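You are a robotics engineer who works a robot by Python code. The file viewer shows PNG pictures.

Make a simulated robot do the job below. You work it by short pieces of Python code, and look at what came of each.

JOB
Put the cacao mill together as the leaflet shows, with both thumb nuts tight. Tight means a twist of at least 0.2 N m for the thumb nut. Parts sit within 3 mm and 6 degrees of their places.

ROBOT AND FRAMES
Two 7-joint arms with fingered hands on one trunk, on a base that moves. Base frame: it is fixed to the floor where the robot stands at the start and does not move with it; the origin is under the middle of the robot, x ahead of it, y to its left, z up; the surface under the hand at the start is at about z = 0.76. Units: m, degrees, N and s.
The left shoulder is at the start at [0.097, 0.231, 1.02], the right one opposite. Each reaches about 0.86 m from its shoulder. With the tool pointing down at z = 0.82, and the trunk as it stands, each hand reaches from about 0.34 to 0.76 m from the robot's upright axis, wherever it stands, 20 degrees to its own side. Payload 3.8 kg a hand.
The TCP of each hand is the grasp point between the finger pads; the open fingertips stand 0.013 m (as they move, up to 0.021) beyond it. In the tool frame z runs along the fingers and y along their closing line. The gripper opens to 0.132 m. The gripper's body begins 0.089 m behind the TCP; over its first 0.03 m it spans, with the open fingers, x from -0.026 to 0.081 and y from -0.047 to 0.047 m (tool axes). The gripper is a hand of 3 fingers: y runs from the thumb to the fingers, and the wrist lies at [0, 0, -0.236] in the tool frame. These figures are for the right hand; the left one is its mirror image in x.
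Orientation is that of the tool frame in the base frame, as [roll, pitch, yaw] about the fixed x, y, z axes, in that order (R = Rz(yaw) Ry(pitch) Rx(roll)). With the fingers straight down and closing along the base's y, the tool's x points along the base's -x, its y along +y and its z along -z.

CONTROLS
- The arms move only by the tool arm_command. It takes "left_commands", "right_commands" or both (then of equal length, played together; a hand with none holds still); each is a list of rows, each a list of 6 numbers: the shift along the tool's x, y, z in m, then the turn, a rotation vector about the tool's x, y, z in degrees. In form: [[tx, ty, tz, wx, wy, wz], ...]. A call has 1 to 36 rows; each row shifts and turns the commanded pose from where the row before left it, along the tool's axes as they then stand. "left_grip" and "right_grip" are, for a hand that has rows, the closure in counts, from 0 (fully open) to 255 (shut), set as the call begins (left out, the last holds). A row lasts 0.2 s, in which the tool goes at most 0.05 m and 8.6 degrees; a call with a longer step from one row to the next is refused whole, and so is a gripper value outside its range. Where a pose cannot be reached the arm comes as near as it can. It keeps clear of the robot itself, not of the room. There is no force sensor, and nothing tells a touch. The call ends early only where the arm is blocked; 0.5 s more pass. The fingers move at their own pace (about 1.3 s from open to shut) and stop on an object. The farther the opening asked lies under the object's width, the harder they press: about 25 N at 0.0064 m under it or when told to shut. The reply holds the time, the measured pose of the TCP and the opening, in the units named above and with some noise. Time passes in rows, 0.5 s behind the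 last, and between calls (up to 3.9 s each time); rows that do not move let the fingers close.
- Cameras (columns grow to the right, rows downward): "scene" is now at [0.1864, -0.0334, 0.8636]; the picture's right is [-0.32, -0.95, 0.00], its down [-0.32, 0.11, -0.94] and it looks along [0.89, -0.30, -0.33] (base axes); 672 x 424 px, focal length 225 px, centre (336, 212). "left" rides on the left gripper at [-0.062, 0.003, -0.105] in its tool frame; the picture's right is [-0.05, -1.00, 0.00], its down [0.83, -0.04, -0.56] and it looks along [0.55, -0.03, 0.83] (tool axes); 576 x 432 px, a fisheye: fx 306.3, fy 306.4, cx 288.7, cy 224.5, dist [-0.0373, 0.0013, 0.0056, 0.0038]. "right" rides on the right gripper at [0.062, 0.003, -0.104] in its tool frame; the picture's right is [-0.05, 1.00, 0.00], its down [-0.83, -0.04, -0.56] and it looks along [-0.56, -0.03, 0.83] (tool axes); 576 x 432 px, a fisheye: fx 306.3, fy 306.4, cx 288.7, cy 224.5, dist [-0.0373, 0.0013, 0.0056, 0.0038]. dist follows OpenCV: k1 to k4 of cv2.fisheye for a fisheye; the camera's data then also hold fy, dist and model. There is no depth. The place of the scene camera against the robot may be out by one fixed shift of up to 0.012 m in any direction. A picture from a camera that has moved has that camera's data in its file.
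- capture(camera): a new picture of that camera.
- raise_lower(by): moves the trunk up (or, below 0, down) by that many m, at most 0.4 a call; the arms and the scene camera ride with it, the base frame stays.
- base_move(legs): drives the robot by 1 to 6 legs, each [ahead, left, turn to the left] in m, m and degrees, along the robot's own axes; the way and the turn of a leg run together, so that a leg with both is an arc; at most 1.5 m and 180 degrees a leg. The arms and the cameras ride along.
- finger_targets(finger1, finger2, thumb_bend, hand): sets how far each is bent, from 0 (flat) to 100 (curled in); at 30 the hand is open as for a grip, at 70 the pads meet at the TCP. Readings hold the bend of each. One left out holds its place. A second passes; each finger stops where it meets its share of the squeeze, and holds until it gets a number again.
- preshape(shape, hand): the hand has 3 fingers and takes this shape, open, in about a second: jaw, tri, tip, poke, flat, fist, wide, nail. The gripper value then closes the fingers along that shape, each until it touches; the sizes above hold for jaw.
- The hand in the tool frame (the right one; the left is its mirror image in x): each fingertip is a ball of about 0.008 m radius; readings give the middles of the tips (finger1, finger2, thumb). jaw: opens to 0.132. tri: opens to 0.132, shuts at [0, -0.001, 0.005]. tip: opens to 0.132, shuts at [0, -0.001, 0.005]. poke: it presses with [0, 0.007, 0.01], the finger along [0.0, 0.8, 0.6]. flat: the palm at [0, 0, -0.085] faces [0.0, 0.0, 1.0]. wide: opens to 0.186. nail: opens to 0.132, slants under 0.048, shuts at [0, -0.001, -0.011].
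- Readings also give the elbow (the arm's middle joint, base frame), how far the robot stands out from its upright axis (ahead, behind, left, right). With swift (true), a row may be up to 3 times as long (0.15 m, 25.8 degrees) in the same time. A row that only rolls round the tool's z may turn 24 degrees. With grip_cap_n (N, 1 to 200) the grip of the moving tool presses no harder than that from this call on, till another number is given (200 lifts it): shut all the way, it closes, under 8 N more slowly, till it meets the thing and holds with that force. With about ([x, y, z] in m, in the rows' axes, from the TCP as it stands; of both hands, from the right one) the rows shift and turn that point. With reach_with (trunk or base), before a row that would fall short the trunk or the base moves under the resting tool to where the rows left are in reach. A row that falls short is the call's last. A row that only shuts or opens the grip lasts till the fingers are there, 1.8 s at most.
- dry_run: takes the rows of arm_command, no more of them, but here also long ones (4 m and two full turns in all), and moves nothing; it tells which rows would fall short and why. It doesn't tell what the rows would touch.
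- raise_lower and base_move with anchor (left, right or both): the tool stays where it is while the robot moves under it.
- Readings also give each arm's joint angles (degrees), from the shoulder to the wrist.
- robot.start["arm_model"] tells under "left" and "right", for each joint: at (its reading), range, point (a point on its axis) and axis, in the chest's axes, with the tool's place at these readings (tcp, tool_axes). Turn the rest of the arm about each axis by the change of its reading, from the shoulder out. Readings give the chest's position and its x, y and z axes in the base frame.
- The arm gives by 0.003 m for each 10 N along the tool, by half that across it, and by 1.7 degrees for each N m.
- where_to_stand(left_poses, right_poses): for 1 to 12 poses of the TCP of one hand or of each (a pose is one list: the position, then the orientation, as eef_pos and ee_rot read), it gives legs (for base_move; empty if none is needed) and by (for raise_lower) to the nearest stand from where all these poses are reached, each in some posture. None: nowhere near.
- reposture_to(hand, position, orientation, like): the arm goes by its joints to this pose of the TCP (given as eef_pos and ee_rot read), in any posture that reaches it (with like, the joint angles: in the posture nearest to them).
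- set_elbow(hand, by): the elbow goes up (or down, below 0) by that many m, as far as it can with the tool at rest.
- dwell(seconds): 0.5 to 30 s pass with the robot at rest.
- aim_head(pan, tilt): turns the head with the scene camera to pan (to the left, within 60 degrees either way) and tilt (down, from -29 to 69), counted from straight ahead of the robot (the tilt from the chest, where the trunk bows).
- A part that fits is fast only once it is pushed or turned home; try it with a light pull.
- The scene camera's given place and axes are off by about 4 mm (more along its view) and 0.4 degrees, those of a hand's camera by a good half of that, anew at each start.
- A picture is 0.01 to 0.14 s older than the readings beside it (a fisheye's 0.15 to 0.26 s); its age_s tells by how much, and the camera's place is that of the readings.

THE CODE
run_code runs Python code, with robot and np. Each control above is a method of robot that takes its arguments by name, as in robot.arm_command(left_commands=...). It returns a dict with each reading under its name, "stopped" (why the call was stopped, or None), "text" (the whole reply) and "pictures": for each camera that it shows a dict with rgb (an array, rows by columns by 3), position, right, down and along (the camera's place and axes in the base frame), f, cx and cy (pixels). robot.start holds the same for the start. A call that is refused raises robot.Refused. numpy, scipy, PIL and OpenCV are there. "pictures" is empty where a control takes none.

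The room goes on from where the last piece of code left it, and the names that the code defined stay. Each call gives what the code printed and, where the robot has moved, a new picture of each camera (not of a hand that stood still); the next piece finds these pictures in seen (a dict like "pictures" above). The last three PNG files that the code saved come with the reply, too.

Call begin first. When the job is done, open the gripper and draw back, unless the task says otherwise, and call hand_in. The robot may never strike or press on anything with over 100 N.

Request:
begin()

```text
The code runs in /workdir/runs/start0.
t: 0.0
left_eef_pos: [0.3693, 0.0402, 1.1544]
left_ee_rot: [-179.9, 0.0, -179.9]
left_width: 0.1319
left_shape: jaw
left_bend: [30.0, 30.0, 30.0]
left_fingertips: [[-0.0121, 0.074, 0.0044], [0.0122, 0.0735, 0.0048], [-0.0003, -0.0752, 0.0044]]
left_joint angles: [164.3, 50.7, -71.3, 84.9, -46.1, 115.2, -6.1]
left_elbow: [0.3208, 0.2968, 1.2458]
right_eef_pos: [0.3588, -0.2516, 1.0521]
right_ee_rot: [-180.0, 0.0, -180.0]
right_width: 0.132
right_shape: jaw
right_bend: [30.0, 30.0, 30.0]
right_fingertips: [[0.0122, 0.0742, 0.0038], [-0.0119, 0.0746, 0.0053], [0.0003, -0.0749, 0.0038]]
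right_joint angles: [27.3, 134.7, 41.5, 108.6, 140.5, -100.0, -40.3]
right_elbow: [0.1579, -0.4624, 1.2146]
trunk travel left (down, up): [-0.3, 0.182]
robot x, y, heading: [-0.0016, 0.0019, 0.1]
stands out: [0.457, 0.289, 0.367, 0.538]
chest position: [0.0543, 0.0002, 1.0012]
chest axes: [[0.8433, 0.0, -0.5375], [0.0, 1.0, 0.0], [0.5375, 0.0, 0.8433]]
head pan, tilt: [-18.4, 19.5]
at 0 s; pictures: scene, right, left
```

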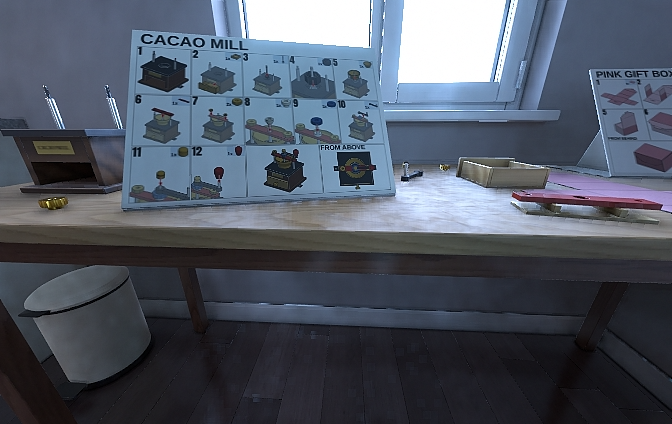

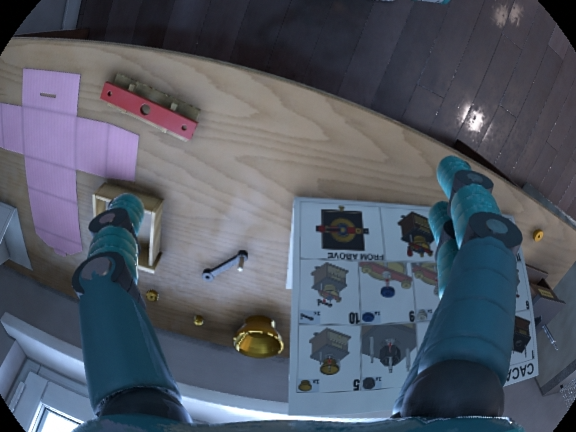

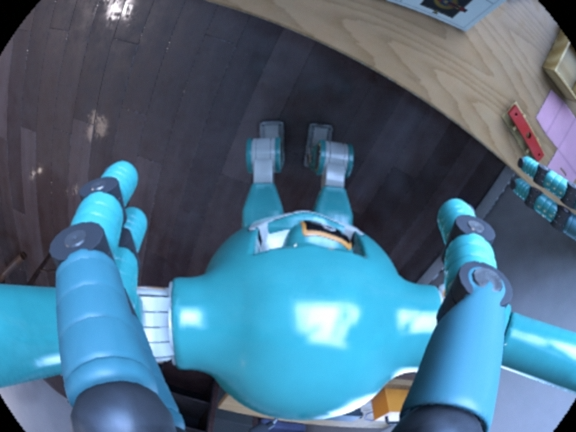

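```python
import cv2, json
from PIL import Image
st=robot.start
print(st.keys())
print(st['arm_model'])
for k,p in st['pictures'].items():
    print(k,{a:b for a,b in p.items() if a!='rgb'})
def save(img,name,box=None,s=1):
    if box is not None:
        x0,y0,x1,y1=box; img=img[y0:y1,x0:x1]
    if s!=1: img=cv2.resize(img,None,fx=s,fy=s,interpolation=cv2.INTER_CUBIC)
    Image.fromarray(img).save(name)
save(st['pictures']['scene']['rgb'],'a.png',(110,20,410,220),5)
save(st['pictures']['right']['rgb'],'b.png',None,2.5)
```

```text
dict_keys(['stopped', 'text', 't', 'left_eef_pos', 'left_ee_rot', 'left_width', 'left_shape', 'left_bend', 'left_fingertips', 'left_joint angles', 'left_elbow', 'right_eef_pos', 'right_ee_rot', 'right_width', 'right_shape', 'right_bend', 'right_fingertips', 'right_joint angles', 'right_elbow', 'trunk travel left (down, up)', 'robot x, y, heading', 'stands out', 'chest position', 'chest axes', 'head pan, tilt', 'pictures', 'arm_model'])
{'left': {'at': [164.32, 50.68, -71.28, 84.89, -46.05, 115.16, -6.1], 'range': [[-66.0, 170.0], [-23.0, 147.0], [-147.0, 147.0], [2.0, 144.0], [-164.0, 164.0], [-115.0, 115.0], [-172.0, 172.0]], 'point': [[0.02, 0.1739, 0.0], [0.0255, 0.2311, 0.0382], [0.0473, 0.2591, 0.1282], [0.0932, 0.2971, 0.3479], [0.0863, 0.2224, 0.4136], [0.0565, 0.0404, 0.497], [0.0861, 0.0403, 0.4506]], 'axis': [[0.0, -0.9553, -0.2955], [-0.9628, -0.0799, 0.2581], [-0.2253, -0.2899, -0.9302], [0.9597, -0.2305, -0.1606], [0.1471, 0.8994, -0.4117], [0.8384, 0.1075, 0.5344], [-0.5376, 0.0012, 0.8432]], 'slides': [False, False, False, False, False, False, False], 'tcp': [0.1836, 0.0401, 0.2977], 'tool_axes': [[-0.8432, -0.0011, -0.5376], [-0.0003, 1.0, -0.0016], [0.5376, -0.0012, -0.8432]]}, 'right': {'at': [27.29, 134.67, 41.46, 108.61, 140.55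, -100.02, -40.33], 'range': [[-66.0, 170.0], [-23.0, 147.0], [-147.0, 147.0], [2.0, 144.0], [-164.0, 164.0], [-115.0, 115.0], [-172.0, 172.0]], 'point': [[0.02, -0.1739, 0.0], [0.0294, -0.2422, 0.0022], [0.0089, -0.3125, 0.0654], [-0.0271, -0.4602, 0.2348], [0.0129, -0.4039, 0.3067], [0.1026, -0.2519, 0.4057], [0.1322, -0.2519, 0.3594]], 'axis': [[0.0, -0.9553, 0.2955], [-0.8887, -0.1355, -0.4381], [-0.2116, -0.7264, 0.6539], [-0.8933, 0.4152, 0.1722], [0.4434, 0.7509, 0.4895], [0.6428, -0.6469, 0.4103], [0.5381, 0.0001, -0.8429]], 'slides': [False, False, False, False, False, False, False], 'tcp': [0.2298, -0.2519, 0.2065], 'tool_axes': [[-0.8429, -0.0002, -0.5381], [-0.0002, 1.0, -0.0001], [0.5381, 0.0001, -0.8429]]}}
scene {'position': array([ 0.1864, -0.0334,  0.8636]), 'right': array([-0.3158, -0.9488,  0.    ]), 'down': array([-0.3161,  0.1052, -0.9429]), 'along': array([ 0.8946, -0.2978, -0.3331]), 'f': 225.2, 'cx': 336.0, 'cy': 212.0, 'age_s': 0.12}
right {'position': array([ 0.2977, -0.249 ,  1.1566]), 'right': array([0.0509, 0.9987, 0.001 ]), 'down': array([ 0.8306, -0.0429,  0.5551]), 'along': array([ 0.5545, -0.0274, -0.8318]), 'f': 306.3, 'cx': 288.7, 'cy': 224.5, 'fy': 306.4, 'dist': array([-0.0373,  0.0013,  0.0056,  0.0038]), 'model': 'fisheye', 'age_s': 0.197}
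left {'position': array([0.4327, 0.0418, 1.259 ]), 'right': array([ 0.052 , -0.9987,  0.0013]), 'down': array([-0.8297, -0.0425,  0.5565]), 'along': array([-0.5557, -0.0301, -0.8309]), 'f': 306.3, 'cx': 288.7, 'cy': 224.5, 'fy': 306.4, 'dist': array([-0.0373,  0.0013,  0.0056,  0.0038]), 'model': 'fisheye', 'age_s': 0.167}
at 0 s; pictures: a.png, b.png
```

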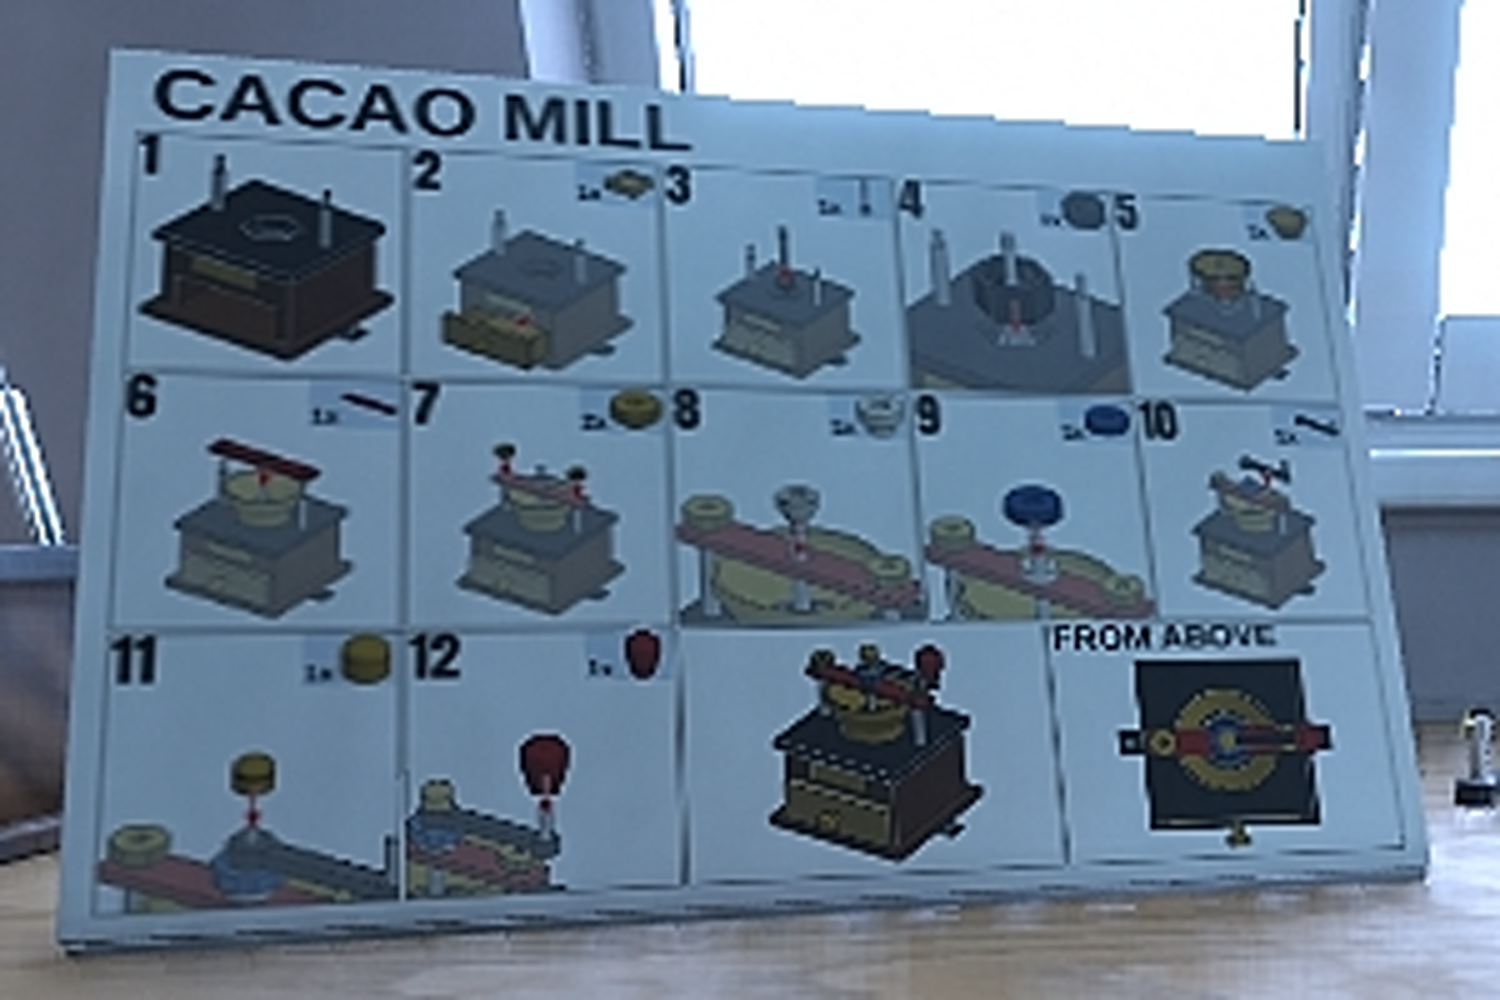

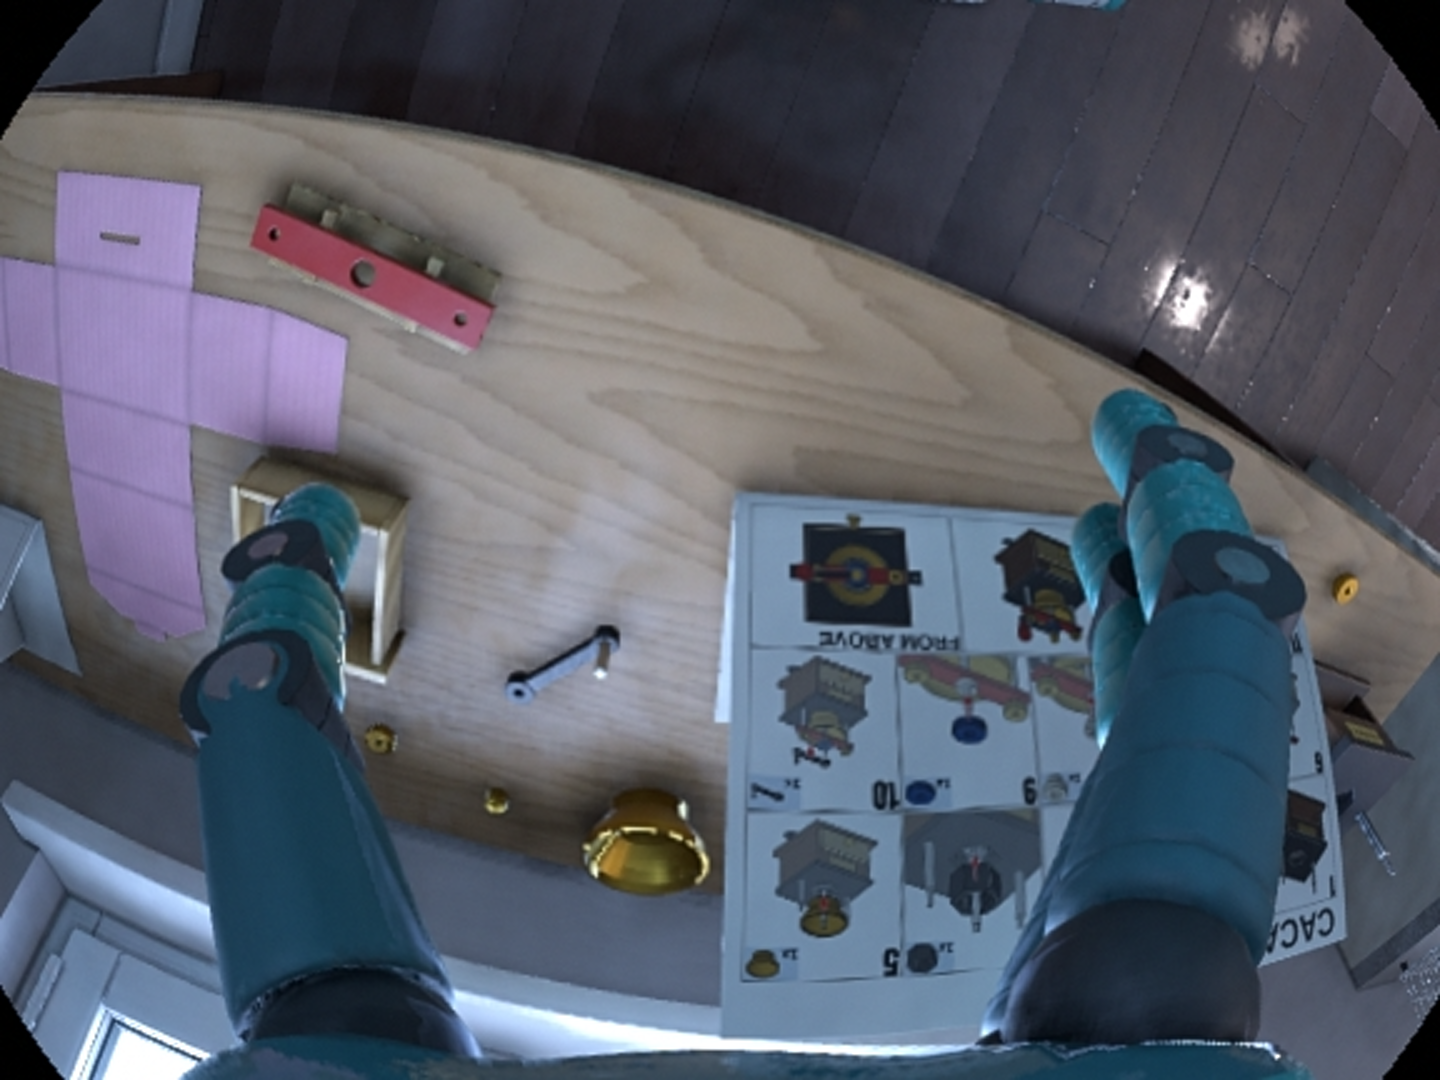

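```python
import time
r=robot.aim_head(pan=25,tilt=10)
p=robot.capture(camera='scene')
print(p.keys())
save(p['pictures']['scene']['rgb'],'a.png',None,2.5)
r=robot.aim_head(pan=-50,tilt=10)
p=robot.capture(camera='scene')
save(p['pictures']['scene']['rgb'],'b.png',None,2.5)
print(p['text'])
```

```text
dict_keys(['stopped', 'text', 'taken', 'pictures'])
taken
at 3 s; pictures: scene, a.png, b.png
```

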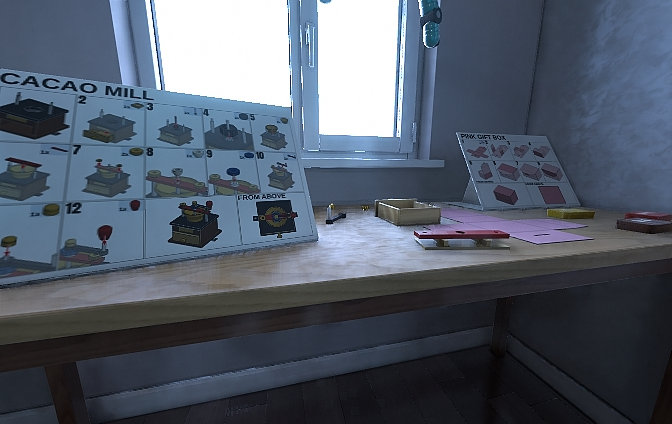

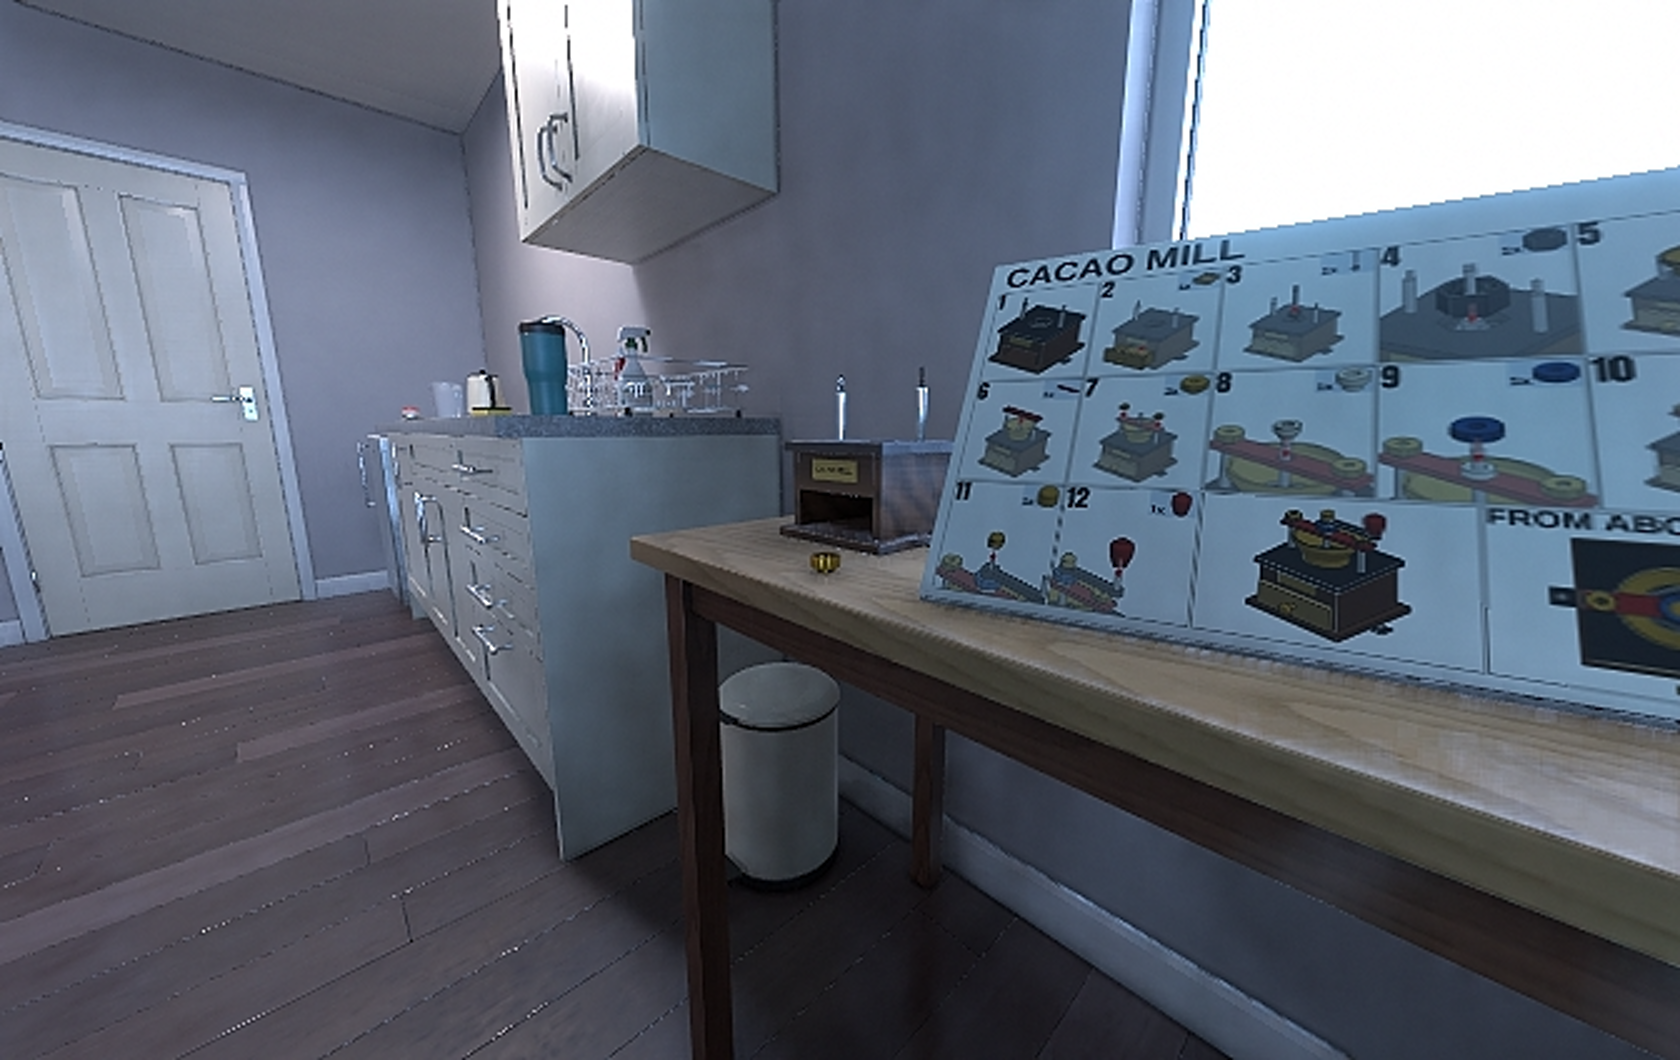

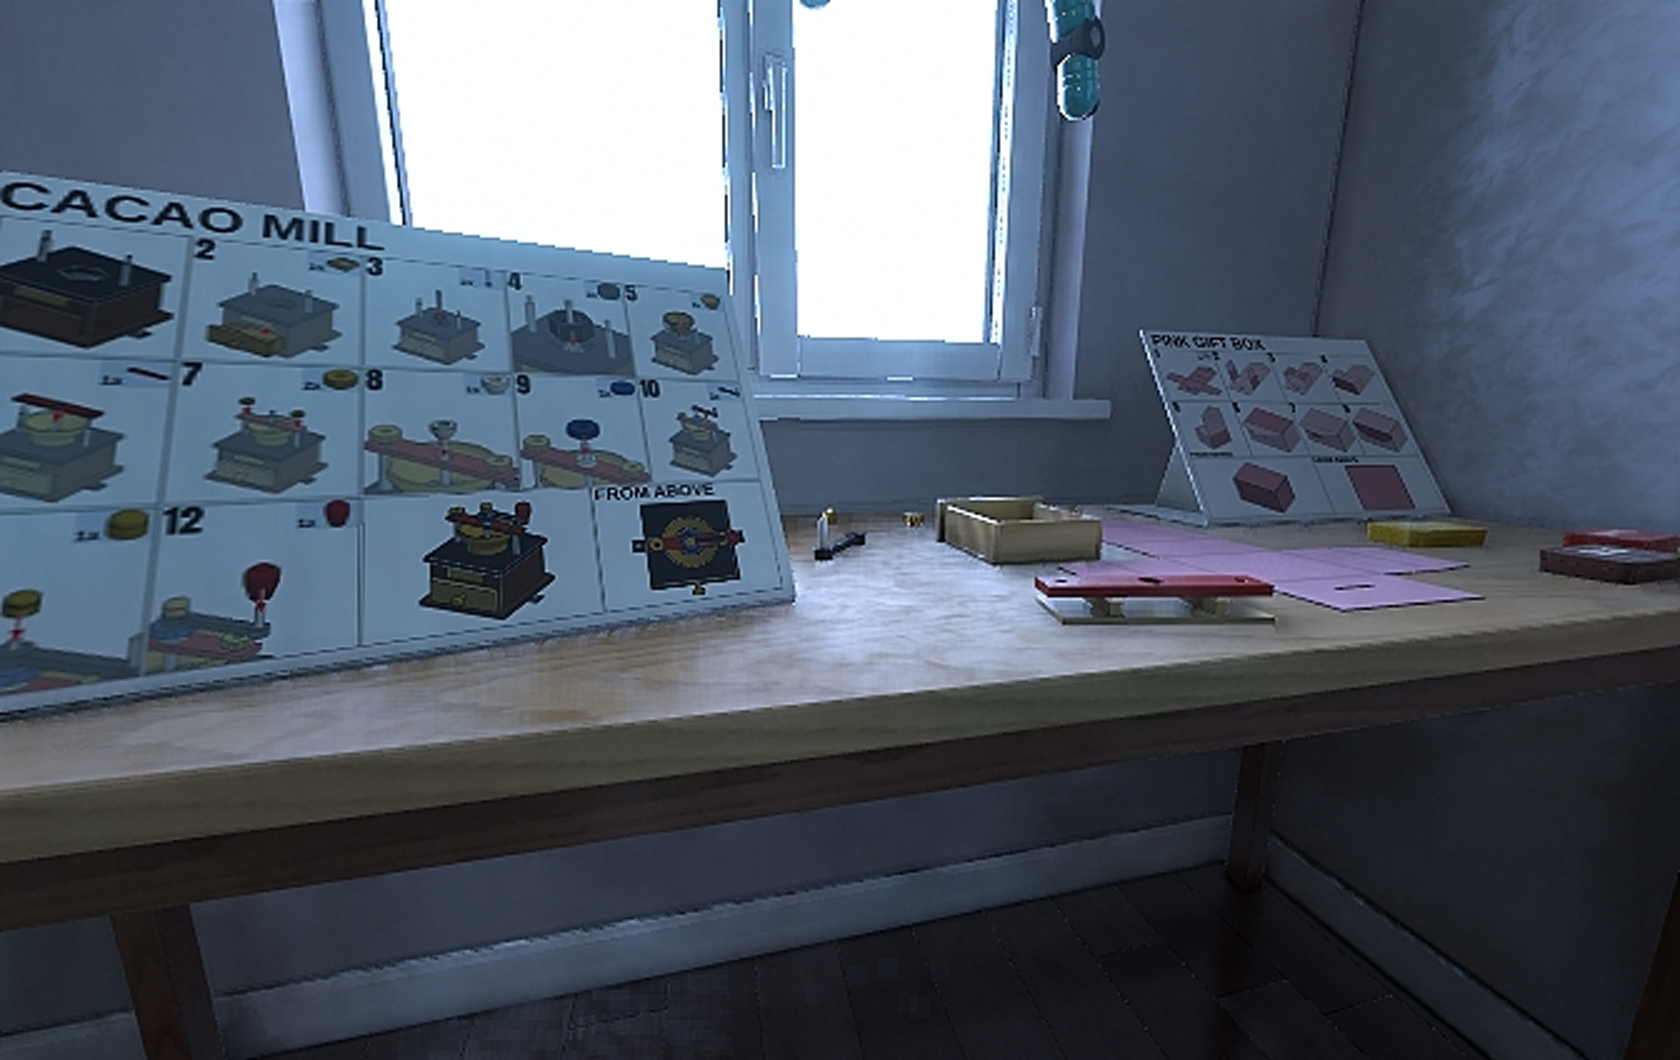

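```python
lib = r'''
import numpy as np, cv2, time, pickle
from PIL import Image
from scipy.spatial.transform import Rotation as Rot
from scipy.optimize import least_squares
np.set_printoptions(precision=4,suppress=True,linewidth=160)
A=lambda *a: np.array(a,float)
def save(img,name,box=None,s=1,gam=1.0):
    if isinstance(img,dict): img=img['rgb']
    if box is not None:
        x0,y0,x1,y1=[int(v) for v in box]; img=img[max(y0,0):y1,max(x0,0):x1]
    if gam!=1.0: img=(255*(img/255.)**gam).astype(np.uint8)
    if s!=1: img=cv2.resize(img,None,fx=s,fy=s,interpolation=cv2.INTER_CUBIC)
    Image.fromarray(np.ascontiguousarray(img)).save(name)
def camR(p):
    M=np.stack([p['right'],p['down'],p['along']],1).astype(float)
    u,s,vt=np.linalg.svd(M); return u@vt
def proj(p,X):
    X=np.asarray(X,float); sh=X.shape[:-1]
    c=(X.reshape(-1,3)-p['position'])@camR(p)
    if p.get('model')=='fisheye':
        r=np.hypot(c[:,0],c[:,1]); th=np.arctan2(r,c[:,2]); k=p['dist']
        td=th*(1+k[0]*th**2+k[1]*th**4+k[2]*th**6+k[3]*th**8)
        s=td/np.maximum(r,1e-12)
        uv=np.stack([p['f']*c[:,0]*s+p['cx'],p['fy']*c[:,1]*s+p['cy']],1)
    else:
        z=np.where(c[:,2]>1e-6,c[:,2],1e-6)
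        uv=np.stack([p['f']*c[:,0]/z+p['cx'],p['f']*c[:,1]/z+p['cy']],1)
    return uv.reshape(sh+(2,))
def ray(p,u,v):
    if p.get('model')=='fisheye':
        x=(u-p['cx'])/p['f']; y=(v-p['cy'])/p['fy']; td=np.hypot(x,y); k=p['dist']; th=td
        for i in range(20):
            th=th-(th*(1+k[0]*th**2+k[1]*th**4+k[2]*th**6+k[3]*th**8)-td)/(1+3*k[0]*th**2+5*k[1]*th**4+7*k[2]*th**6+9*k[3]*th**8)
        s=np.sin(th)/max(td,1e-12); d=A(x*s,y*s,np.cos(th))
    else:
        d=A((u-p['cx'])/p['f'],(v-p['cy'])/p['f'],1); d/=np.linalg.norm(d)
    return camR(p)@d
def onz(p,u,v,z):
    d=ray(p,u,v); return p['position']+d*(z-p['position'][2])/d[2]
def tri(obs):
    M=np.zeros((3,3)); b=np.zeros(3)
    for p,u,v in obs:
        d=ray(p,u,v); P=np.eye(3)-np.outer(d,d); M+=P; b+=P@p['position']
    X=np.linalg.solve(M,b)
    return X,[np.round(proj(p,X)-A(u,v),1).tolist() for p,u,v in obs]
def warp(p,O,ex,ey,w,h,res,interp=cv2.INTER_CUBIC):
    # picture of the plane O+ex*(col)+ey*(row), O at the centre
    jj,ii=np.meshgrid((np.arange(w)-w/2)*res,(np.arange(h)-h/2)*res)
    X=np.asarray(O,float)+jj[...,None]*np.asarray(ex,float)+ii[...,None]*np.asarray(ey,float)
    uv=proj(p,X).astype(np.float32)
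    return cv2.remap(p['rgb'],uv[...,0],uv[...,1],interp)
def topview(p,cx,cy,z,half,name=None,px=800,grid=None,gam=1.0,halfy=None):
    # up = +x, left = +y
    res=2*half/px; W=px if halfy is None else int(2*halfy/res)
    im=warp(p,A(cx,cy,z),A(0,-1,0),A(-1,0,0),W,px,res)
    if gam!=1.0: im=(255*(im/255.)**gam).astype(np.uint8)
    im=np.ascontiguousarray(im)
    if grid:
        hy=W*res/2
        for x in np.arange(np.ceil((cx-half)/grid),(cx+half)/grid)*grid:
            r=int(round(px/2-(x-cx)/res)); cv2.line(im,(0,r),(W,r),(0,255,0),1) if False else None
            cv2.putText(im,'%.3f'%x,(2,r+4),0,0.4,(255,255,0),1)
            for y in np.arange(np.ceil((cy-hy)/grid),(cy+hy)/grid)*grid:
                c=int(round(W/2-(y-cy)/res)); cv2.drawMarker(im,(c,r),(0,255,0),0,5,1)
        for y in np.arange(np.ceil((cy-hy)/grid),(cy+hy)/grid)*grid:
            c=int(round(W/2-(y-cy)/res)); cv2.putText(im,'%.3f'%y,(c-20,12),0,0.4,(255,255,0),1)
    if name: Image.fromarray(im).save(name)
    return im
def rpy2R(r): return Rot.from_euler('xyz',r,degrees=True).as_matrix()
def R2rpy(R): return Rot.from_matrix(R).as_euler('xyz',degrees=True)
def Rz(a): return Rot.from_euler('z',a,degrees=True).as_matrix()
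def Ry(a): return Rot.from_euler('y',a,degrees=True).as_matrix()
def Rx(a): return Rot.from_euler('x',a,degrees=True).as_matrix()
'''
open('lib.py','w').write(lib); exec(lib)
p=st['pictures']['right']
topview(p,0.6,-0.3,0.76,0.45,'a.png',px=900,grid=0.1,halfy=0.8)
```

```text
at 3 s; pictures: a.png
```

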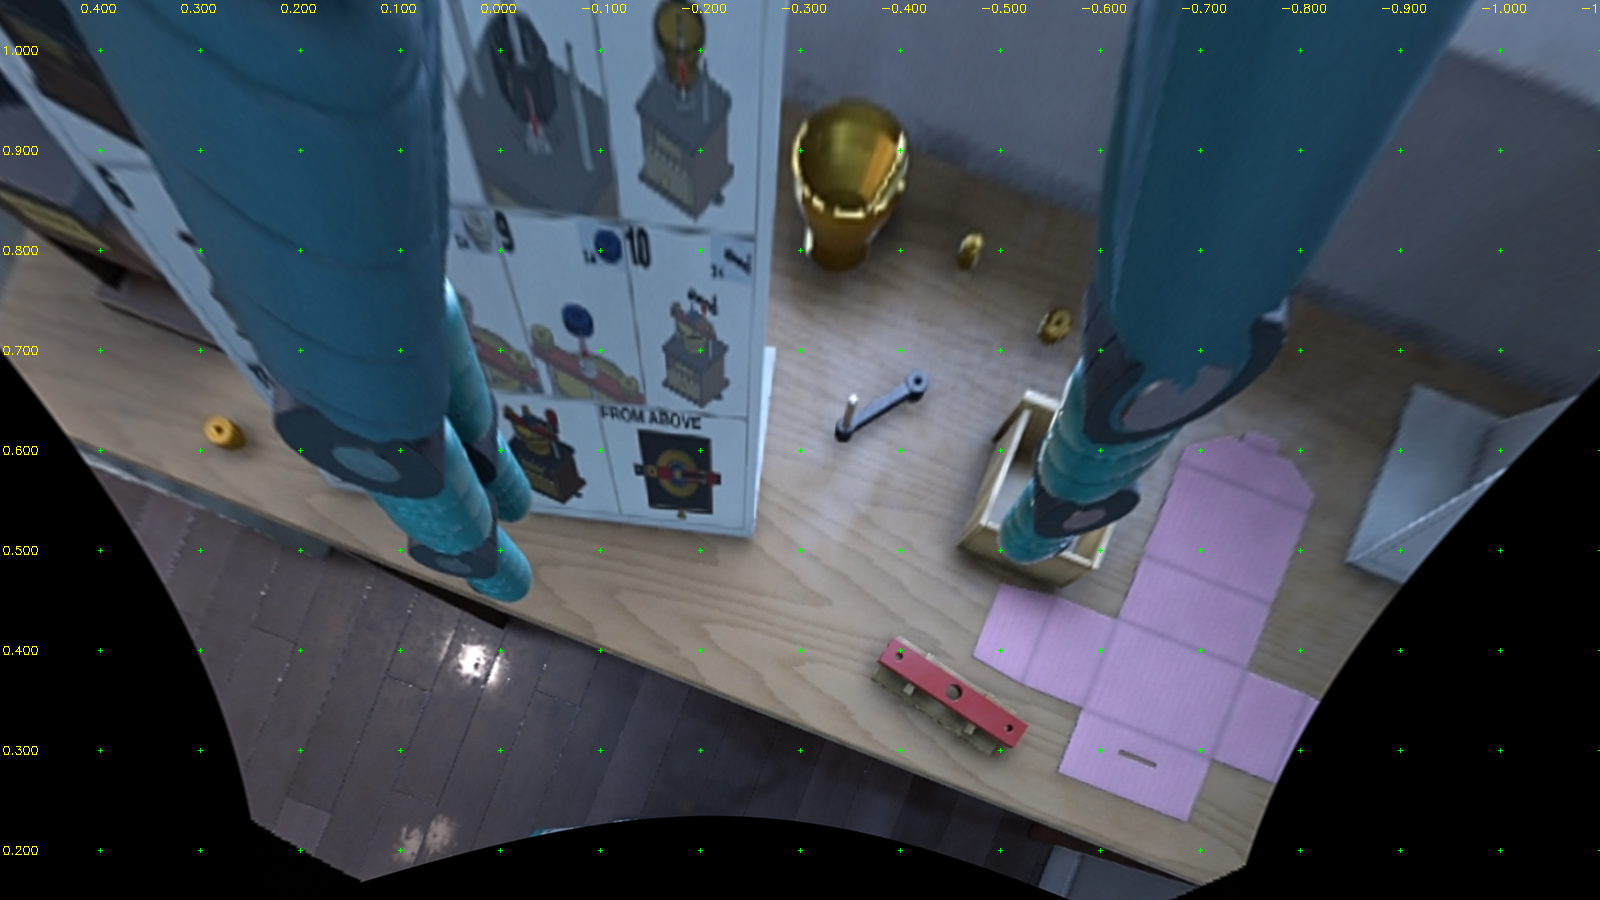

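```python
lib2 = r'''
S={}   # last readings
CMD={}
def upd(r):
    for k,v in r.items():
        if k not in('pictures','arm_model'): S[k]=v
    if r.get('stopped'): print('STOPPED:',r['stopped'])
    return r
def pos(h): return np.array(S[h+'_eef_pos'],float)
def rot(h): return rpy2R(S[h+'_ee_rot'])
def sync(*hs):
    for h in (hs or ('left','right')): CMD[h]=(pos(h),rot(h))
def show(h=None):
    for k in ([h] if h else ['left','right']):
        print(k,pos(k),np.round(S[k+'_ee_rot'],1),'w',S[k+'_width'],'q',np.round(S[k+'_joint angles'],0),'elb',np.round(S[k+'_elbow'],2))
    if not h: print('base',S['robot x, y, heading'],'trunk',S['trunk travel left (down, up)'],'out',S['stands out'])
def cap(c):
    return robot.capture(camera=c)['pictures'][c]
def rows_between(p0,R0,p1,R1,step=0.04,ang=8.0,n=None):
    rv=Rot.from_matrix(R0.T@R1).as_rotvec(); a=np.degrees(np.linalg.norm(rv))
    if n is None: n=max(1,int(np.ceil(max(np.linalg.norm(p1-p0)/step,a/ang)-1e-9)))
    rows=[];R=R0
    for i in range(n):
        rows.append(list(R.T@((p1-p0)/n))+list(np.degrees(rv/n)))
        R=R@Rot.from_rotvec(rv/n).as_matrix()
    return [[float(v) for v in r] for r in rows]
def apply_rows(p,R,rows):
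    for r in rows:
        p=p+R@np.array(r[:3]); R=R@Rot.from_rotvec(np.radians(r[3:])).as_matrix()
    return p,R
def send(h,rows,**kw):
    r=None
    for i in range(0,len(rows),36):
        k=dict(kw)
        if 'grip' in k: k[h+'_grip']=k.pop('grip')
        k[h+'_commands']=rows[i:i+36]
        r=upd(robot.arm_command(**k))
        CMD[h]=apply_rows(*CMD[h],rows[i:i+36])
        if r.get('stopped'):
            print(r['text'][:400]); sync(h); break
    return r
def goto(h,p=None,R=None,step=0.04,ang=8.0,**kw):
    p0,R0=CMD[h]
    p=p0 if p is None else np.array(p,float); R=R0 if R is None else R
    return send(h,rows_between(p0,R0,p,R,step,ang),**kw)
def path(h,wps,step=0.04,ang=8.0,dry=False,**kw):
    p0,R0=CMD[h]; rows=[]
    for p,R in wps:
        p=p0 if p is None else np.array(p,float); R=R0 if R is None else R
        rows+=rows_between(p0,R0,p,R,step,ang) if not dry else rows_between(p0,R0,p,R,0.08,20)
        p0,R0=p,R
    if dry:
        r=robot.dry_run(**{h+'_commands':rows[:36]}); print(len(rows),r['text']); return r
    return send(h,rows,**kw)
def err(h):
    p,R=CMD[h]
    return (pos(h)-p)*1000, np.degrees(Rot.from_matrix(rot(h)@R.T).as_rotvec())
def down(yaw): # fingers down; yaw 0 = tool x along -x
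    return Rz(yaw)@rpy2R([180,0,180])
'''
open('lib2.py','w').write(lib2); exec(lib2)
upd(st); sync()
r=upd(robot.raise_lower(by=0.18)); print(r['text']); sync()
upd(robot.aim_head(pan=-15,tilt=15))
p=cap('scene'); print({a:b for a,b in p.items() if a!='rgb'})
save(p,'a.png',None,2)
```

```text
t: 6.0
left_eef_pos: [0.3737, 0.0405, 1.3323]
left_ee_rot: [179.9, -0.4, -179.9]
left_width: 0.1319
left_shape: jaw
left_bend: [30.0, 30.0, 30.0]
left_fingertips: [[-0.0121, 0.074, 0.0044], [0.0122, 0.0735, 0.0048], [-0.0003, -0.0752, 0.0044]]
left_joint angles: [135.5, 43.2, -71.3, 72.2, -52.6, 115.1, -20.0]
left_elbow: [0.2616, 0.2759, 1.4268]
right_eef_pos: [0.3627, -0.2533, 1.2307]
right_ee_rot: [179.8, 0.0, -179.9]
right_width: 0.132
right_shape: jaw
right_bend: [30.0, 30.0, 30.0]
right_fingertips: [[0.0122, 0.0742, 0.0038], [-0.0119, 0.0746, 0.0053], [0.0003, -0.0749, 0.0038]]
right_joint angles: [-12.5, 146.8, 42.3, 95.4, 143.4, -90.7, -55.8]
right_elbow: [0.1067, -0.4045, 1.4398]
trunk travel left (down, up): [-0.48, 0.002]
robot x, y, heading: [-0.0014, 0.0019, 0.1]
stands out: [0.46, 0.28, 0.347, 0.485]
chest position: [-0.0136, -0.0014, 1.1816]
chest axes: [[0.9907, 0.0001, -0.1363], [-0.0001, 1.0, 0.0002], [0.1363, -0.0002, 0.9907]]
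head pan, tilt: [-34.3, 10.0]
{'position': array([ 0.2106, -0.0277,  1.0859]), 'right': array([-0.2604, -0.9655,  0.    ]), 'down': array([-0.2487,  0.0671, -0.9663]), 'along': array([ 0.9329, -0.2517, -0.2576]), 'f': 225.2, 'cx': 336.0, 'cy': 212.0, 'age_s': 0.108}
at 7 s; pictures: scene, right, left, a.png
```

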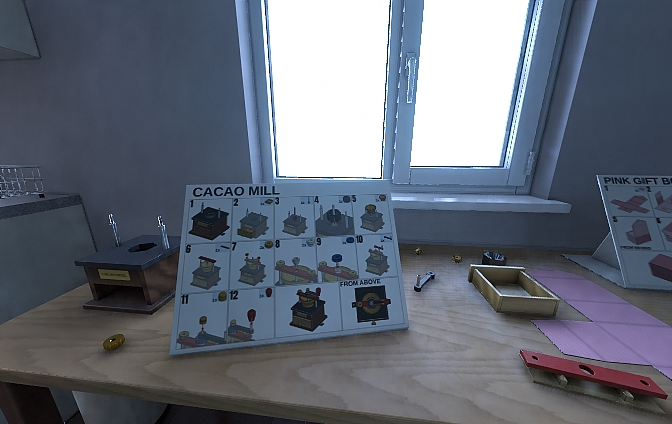

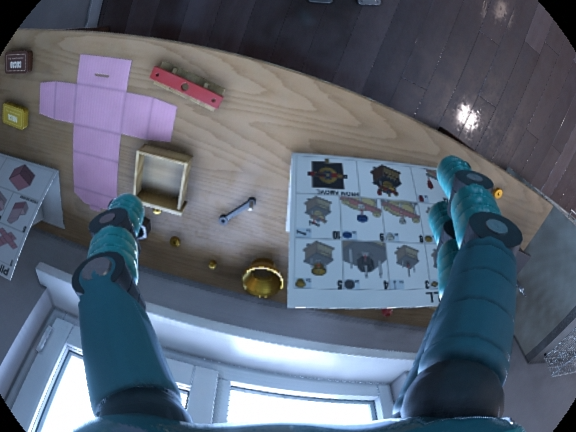

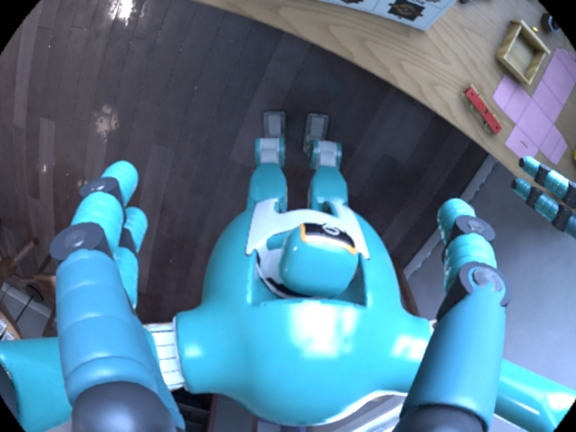

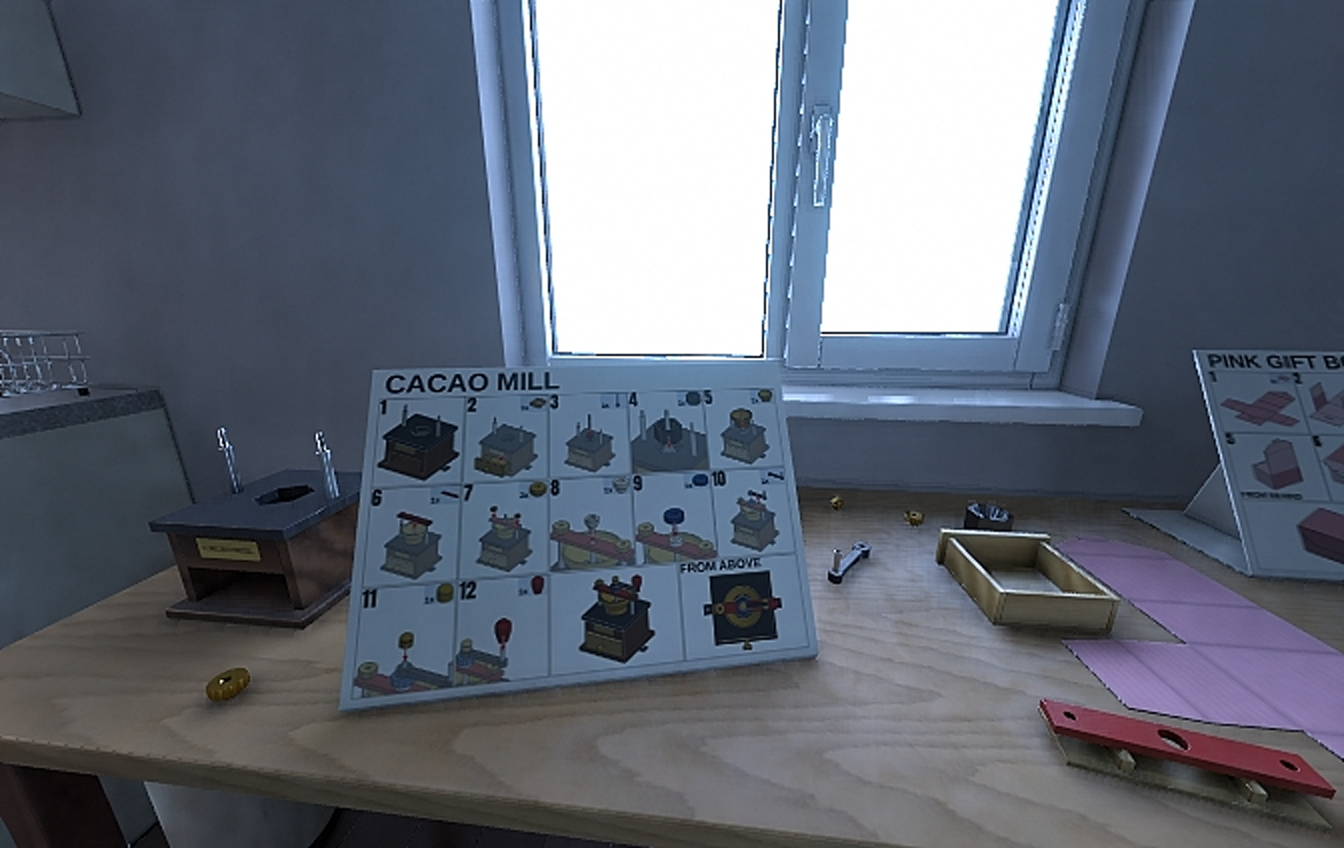

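```python
path('left',[(A(0.35,0.33,1.28),None),(None,down(-90)),(None,down(-170))],dry=True)
path('left',[(A(0.35,0.33,1.28),None),(None,down(90)),(None,down(170))],dry=True)
path('right',[(A(0.68,-0.1,1.22),None)],dry=True)
path('right',[(A(0.68,-0.1,1.22),Ry(15)@down(0))],dry=True)
```

```text
13 left hand would fall short: row 11, 12, 13 (row 11: joint 6, 7 at its end (1 is at the shoulder); short by 0.001 m and 5.0 degrees; another posture of the arm reaches the last pose; with reach_with the robot looks for a place from which the rows are in reach)
left fingertips at the last pose, as now bent (base frame): [[0.348, 0.255, 1.276], [0.371, 0.259, 1.276], [0.334, 0.403, 1.277]]
13 every row is in reach
left fingertips at the last pose, as now bent (base frame): [[0.322, 0.259, 1.276], [0.346, 0.255, 1.276], [0.36, 0.403, 1.277]]
5 right hand would fall short: row 1, 2, 3, 4, 5 (row 1: joint 2 at its end (1 is at the shoulder); short by 0.023 m and 0.0 degrees; no clear posture reaches the last pose from here; it does with the base 0.2 m ahead and 0.0 to the left; with reach_with the robot looks for a place from which the rows are in reach)
right fingertips at the last pose, as now bent (base frame): [[0.665, -0.025, 1.217], [0.689, -0.025, 1.217], [0.677, -0.174, 1.218]]
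5 right hand would fall short: row 1, 2, 3, 4, 5 (row 1: joint 2 at its end (1 is at the shoulder); short by 0.029 m and 1.0 degrees; no clear posture reaches the last pose from here; it does with the base 0.3 m ahead and 0.0 to the left; with reach_with the robot looks for a place from which the rows are in reach)
right fingertips at the last pose, as now bent (base frame): [[0.665, -0.025, 1.219], [0.688, -0.025, 1.213], [0.676, -0.174, 1.218]]
at 7 s; pictures: scene
```

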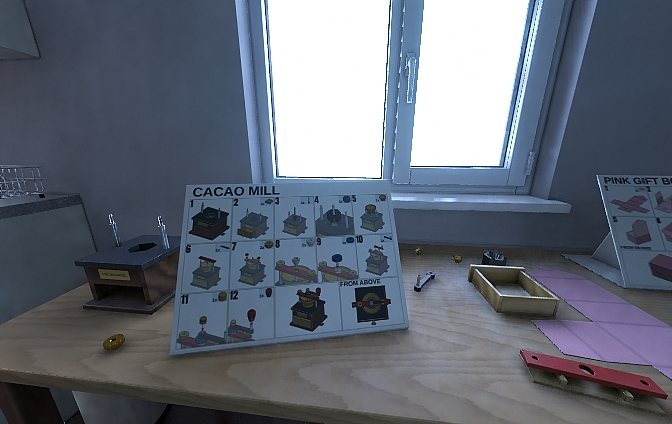

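```python
lib3 = r'''
AM=robot.start['arm_model']
def fk_chest(h,q,full=False):
    m=AM[h]; R=np.eye(3); t=np.zeros(3); pts=[]; axs=[]
    for i in range(7):
        a=np.array(m['axis'][i]); a=a/np.linalg.norm(a); p=np.array(m['point'][i])
        pts.append(R@p+t); axs.append(R@a)
        Ri=Rot.from_rotvec(a*np.radians(q[i]-m['at'][i])).as_matrix()
        t=t+R@(p-Ri@p); R=R@Ri
    P=R@np.array(m['tcp'])+t; RR=R@np.array(m['tool_axes']).T
    return (P,RR,np.array(pts),np.array(axs)) if full else (P,RR)
def chest(): return np.array(S['chest position']),np.array(S['chest axes']).T
def fk(h,q,ch=None):
    c,C=ch or chest(); P,R=fk_chest(h,q); return c+C@P,C@R
def ik(h,p,R,q0,ch=None,it=60,center=0.3):
    c,C=ch or chest(); pt=C.T@(np.array(p)-c); Rt=C.T@R
    rg=np.array(AM[h]['range']); mid=rg.mean(1); hw=(rg[:,1]-rg[:,0])/2
    q=np.array(q0,float)
    for k in range(it):
        P,RR,pts,axs=fk_chest(h,q,True)
        e=np.r_[pt-P,0.3*Rot.from_matrix(Rt@RR.T).as_rotvec()]
        J=np.r_[np.cross(axs,P-pts).T,0.3*axs.T]
        Ji=J.T@np.linalg.inv(J@J.T+1e-4*np.eye(6))
        dq=Ji@e
        if center and k<it-8:
            u=(q-mid)/hw; g=-center*u**5
            dq=dq+(np.eye(7)-Ji@J)@g
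        m=np.abs(dq).max()
        if m>0.3: dq*=0.3/m
        q=np.clip(q+np.degrees(dq),rg[:,0],rg[:,1])
    P,RR,pts,axs=fk_chest(h,q,True)
    e=np.linalg.norm(np.r_[pt-P,0.3*Rot.from_matrix(Rt@RR.T).as_rotvec()])
    return q,e,np.min(np.minimum(q-rg[:,0],rg[:,1]-q)),c+C@pts[3]
def iks(h,p,R,ch=None,n=25):
    rg=np.array(AM[h]['range']); rs=np.random.RandomState(0); out=[]
    for i in range(n):
        q,e,m,el=ik(h,p,R,rg[:,0]+rs.rand(7)*(rg[:,1]-rg[:,0]),ch)
        if e<0.002 and not any(np.abs(q-o[0]).max()<20 for o in out): out.append((q,m,el))
    out.sort(key=lambda o:-o[1]); return out
'''
open('lib3.py','w').write(lib3); exec(lib3)
for h in('left','right'):
    print(fk(h,S[h+'_joint angles'])[0],pos(h))
for h,p,R in [('right',A(0.5,-0.25,1.0),down(0)),('right',A(0.5,-0.25,0.85),down(0)),('right',A(0.55,-0.2,1.15),down(0)),('left',A(0.5,0.25,1.0),down(180)),('left',A(0.5,0.25,1.0),down(0))]:
    print(h,p)
    for q,m,el in iks(h,p,R): print('  ',np.round(q),round(m),np.round(el,2))
```

```text
[0.3691 0.0401 1.3343] [0.3707 0.0403 1.3325]
[ 0.3595 -0.2527  1.2326] [ 0.361  -0.2517  1.232 ]
right [ 0.5  -0.25  1.  ]
   [105.  66. -96.  92. -73.  78. 134.] 37 [ 0.27 -0.43  1.29]
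   [ 96.  66. -82.  92. 101. -85. -45.] 30 [ 0.27 -0.44  1.26]
   [ 119.  -17.  117.   91.  -97.  -88. -139.] 6 [ 0.28 -0.04  1.24]
   [118. -18. 116.  91.  84.  89.  41.] 5 [ 0.28 -0.04  1.24]
right [ 0.5  -0.25  0.85]
   [ 74.  58. -73.  88.  84. -78. -44.] 37 [ 0.28 -0.44  1.15]
   [ 86.  59. -92.  88. -86.  68. 136.] 36 [ 0.29 -0.43  1.2 ]
   [  99.  -23.  112.   88.  -80.  -81. -139.] 0 [ 0.28 -0.05  1.14]
   [ 98. -23. 111.  88. 101.  82.  42.] 0 [ 0.28 -0.05  1.13]
right [ 0.55 -0.2   1.15]
   [ 122.   52. -101.   64.  -59.   92.  124.] 23 [ 0.29 -0.34  1.36]
   [115.  52. -87.  64. 112. -98. -53.] 17 [ 0.3  -0.35  1.33]
   [129.  -7. 116.  64.  74. 102.  60.] 13 [ 0.29 -0.08  1.32]
   [ 128.   -7.  113.   64. -104. -103. -121.] 12 [ 0.29 -0.08  1.31]
left [0.5  0.25 1.  ]
   [105.  66. -96.  92. -73.  78. 134.] 37 [0.27 0.43 1.29]
   [ 96.  66. -82.  92. 101. -85. -45.] 30 [0.27 0.44 1.26]
   [ 119.  -17.  117.   91.  -96.  -88. -139.] 6 [0.28 0.04 1.24]
   [118. -18. 116.  91.  84.  89.  40.] 5 [0.28 0.04 1.24]
left [0.5  0.25 1.  ]
   [100.  66. -88.  92. -76.  82. -45.] 33 [0.27 0.44 1.27]
   [ 97.  66. -84.  92. 102. -84. 135.] 31 [0.27 0.44 1.26]
   [ 121.  -16.  121.   91.   81.   86. -139.] 7 [0.28 0.04 1.25]
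   [118. -18. 116.  91. -96. -89.  40.] 5 [0.28 0.04 1.24]
at 7 s; pictures: none, as the robot has not moved
```

```python
sync()
def repost(h,p,R,like=None):
    kw=dict(hand=h,position=[float(v) for v in p],orientation=[float(v) for v in R2rpy(R)])
    if like is not None: kw['like']=[float(v) for v in like]
    r=upd(robot.reposture_to(**kw)); sync(h); return r
path('left',[(A(0.35,0.33,1.25),None),(None,down(90)),(None,down(170))])
show('left'); print(err('left'))
R=Ry(-10)@down(0)
q,e,m,el=ik('right',A(0.45,-0.22,1.2),R,[96,66,-82,92,101,-85,-45]); print(q,e,m)
repost('right',A(0.45,-0.22,1.2),R,q)
show()
```

```text
left [0.3473 0.3301 1.2527] [180.   -0.1 -10.2] w 0.1319 q [ 145.   90. -104.  101.  -54.  108.  120.] elb [0.12 0.49 1.39]
(array([-2.7,  0.1,  2.7]), array([-0.0175, -0.0985, -0.2   ]))
[122.5438  73.297  -83.7748  99.5105 112.6193 -94.4088 -37.1428] 5.499298583294721e-16 20.59115434439012
left [0.3487 0.3291 1.2511] [180.   -0.1 -10.1] w 0.1319 q [ 144.   90. -103.  101.  -55.  108.  120.] elb [0.12 0.49 1.38]
right [ 0.4508 -0.2195  1.2006] [-179.7   10.  -179.9] w 0.132 q [121.  73. -82. 100. 112. -96. -37.] elb [ 0.22 -0.44  1.36]
base [-0.0016, 0.0019, 0.1] trunk [-0.48, 0.002] out [0.472, 0.28, 0.567, 0.512]
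at 19 s; pictures: scene, right, left
```

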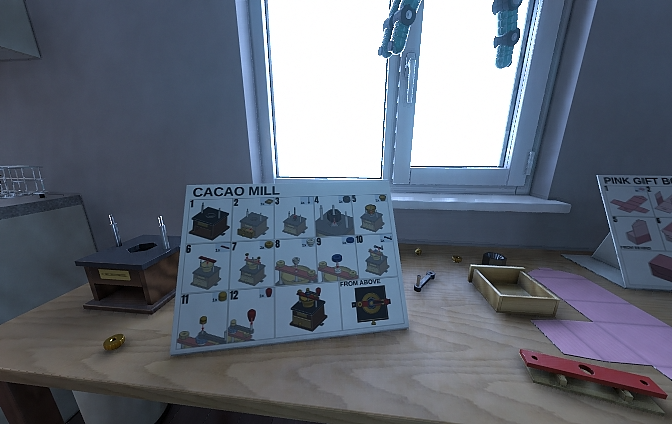

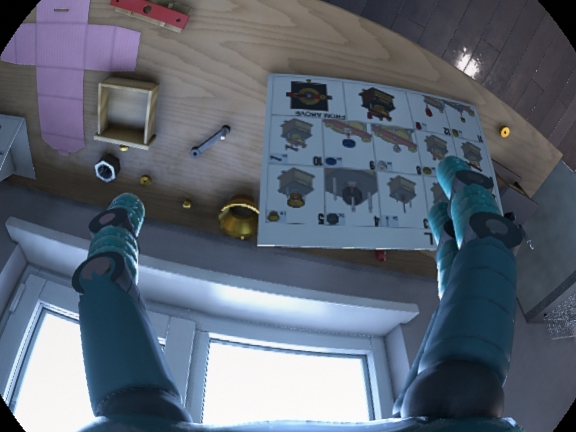

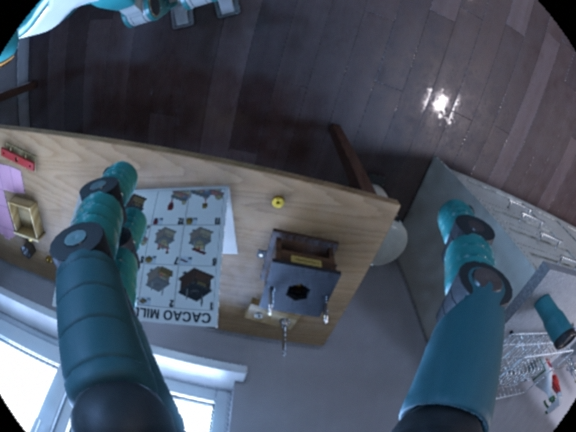

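```python
pl=seen['left']
topview(pl,0.7,0.2,0.76,0.4,'a.png',px=800,grid=0.1,halfy=0.5)
def base(legs,**kw):
    r=upd(robot.base_move(legs=[[float(v) for v in l] for l in legs],**kw)); sync(); return r
base([[0,0,-20.7],[0.1,0,0]])
show()
```

```text
left [0.5362 0.1495 1.2524] [-179.9   -0.3  -31. ] w 0.1319 q [ 144.   90. -103.  101.  -55.  108.  120.] elb [0.38 0.38 1.38]
right [ 0.4334 -0.4008  1.2008] [-180.    10.   159.2] w 0.132 q [121.  73. -82. 100. 112. -95. -37.] elb [ 0.14 -0.53  1.36]
base [0.0914, -0.0371, -20.9] trunk [-0.479, 0.003] out [0.471, 0.28, 0.567, 0.513]
at 22 s; pictures: scene, right, left, a.png
```

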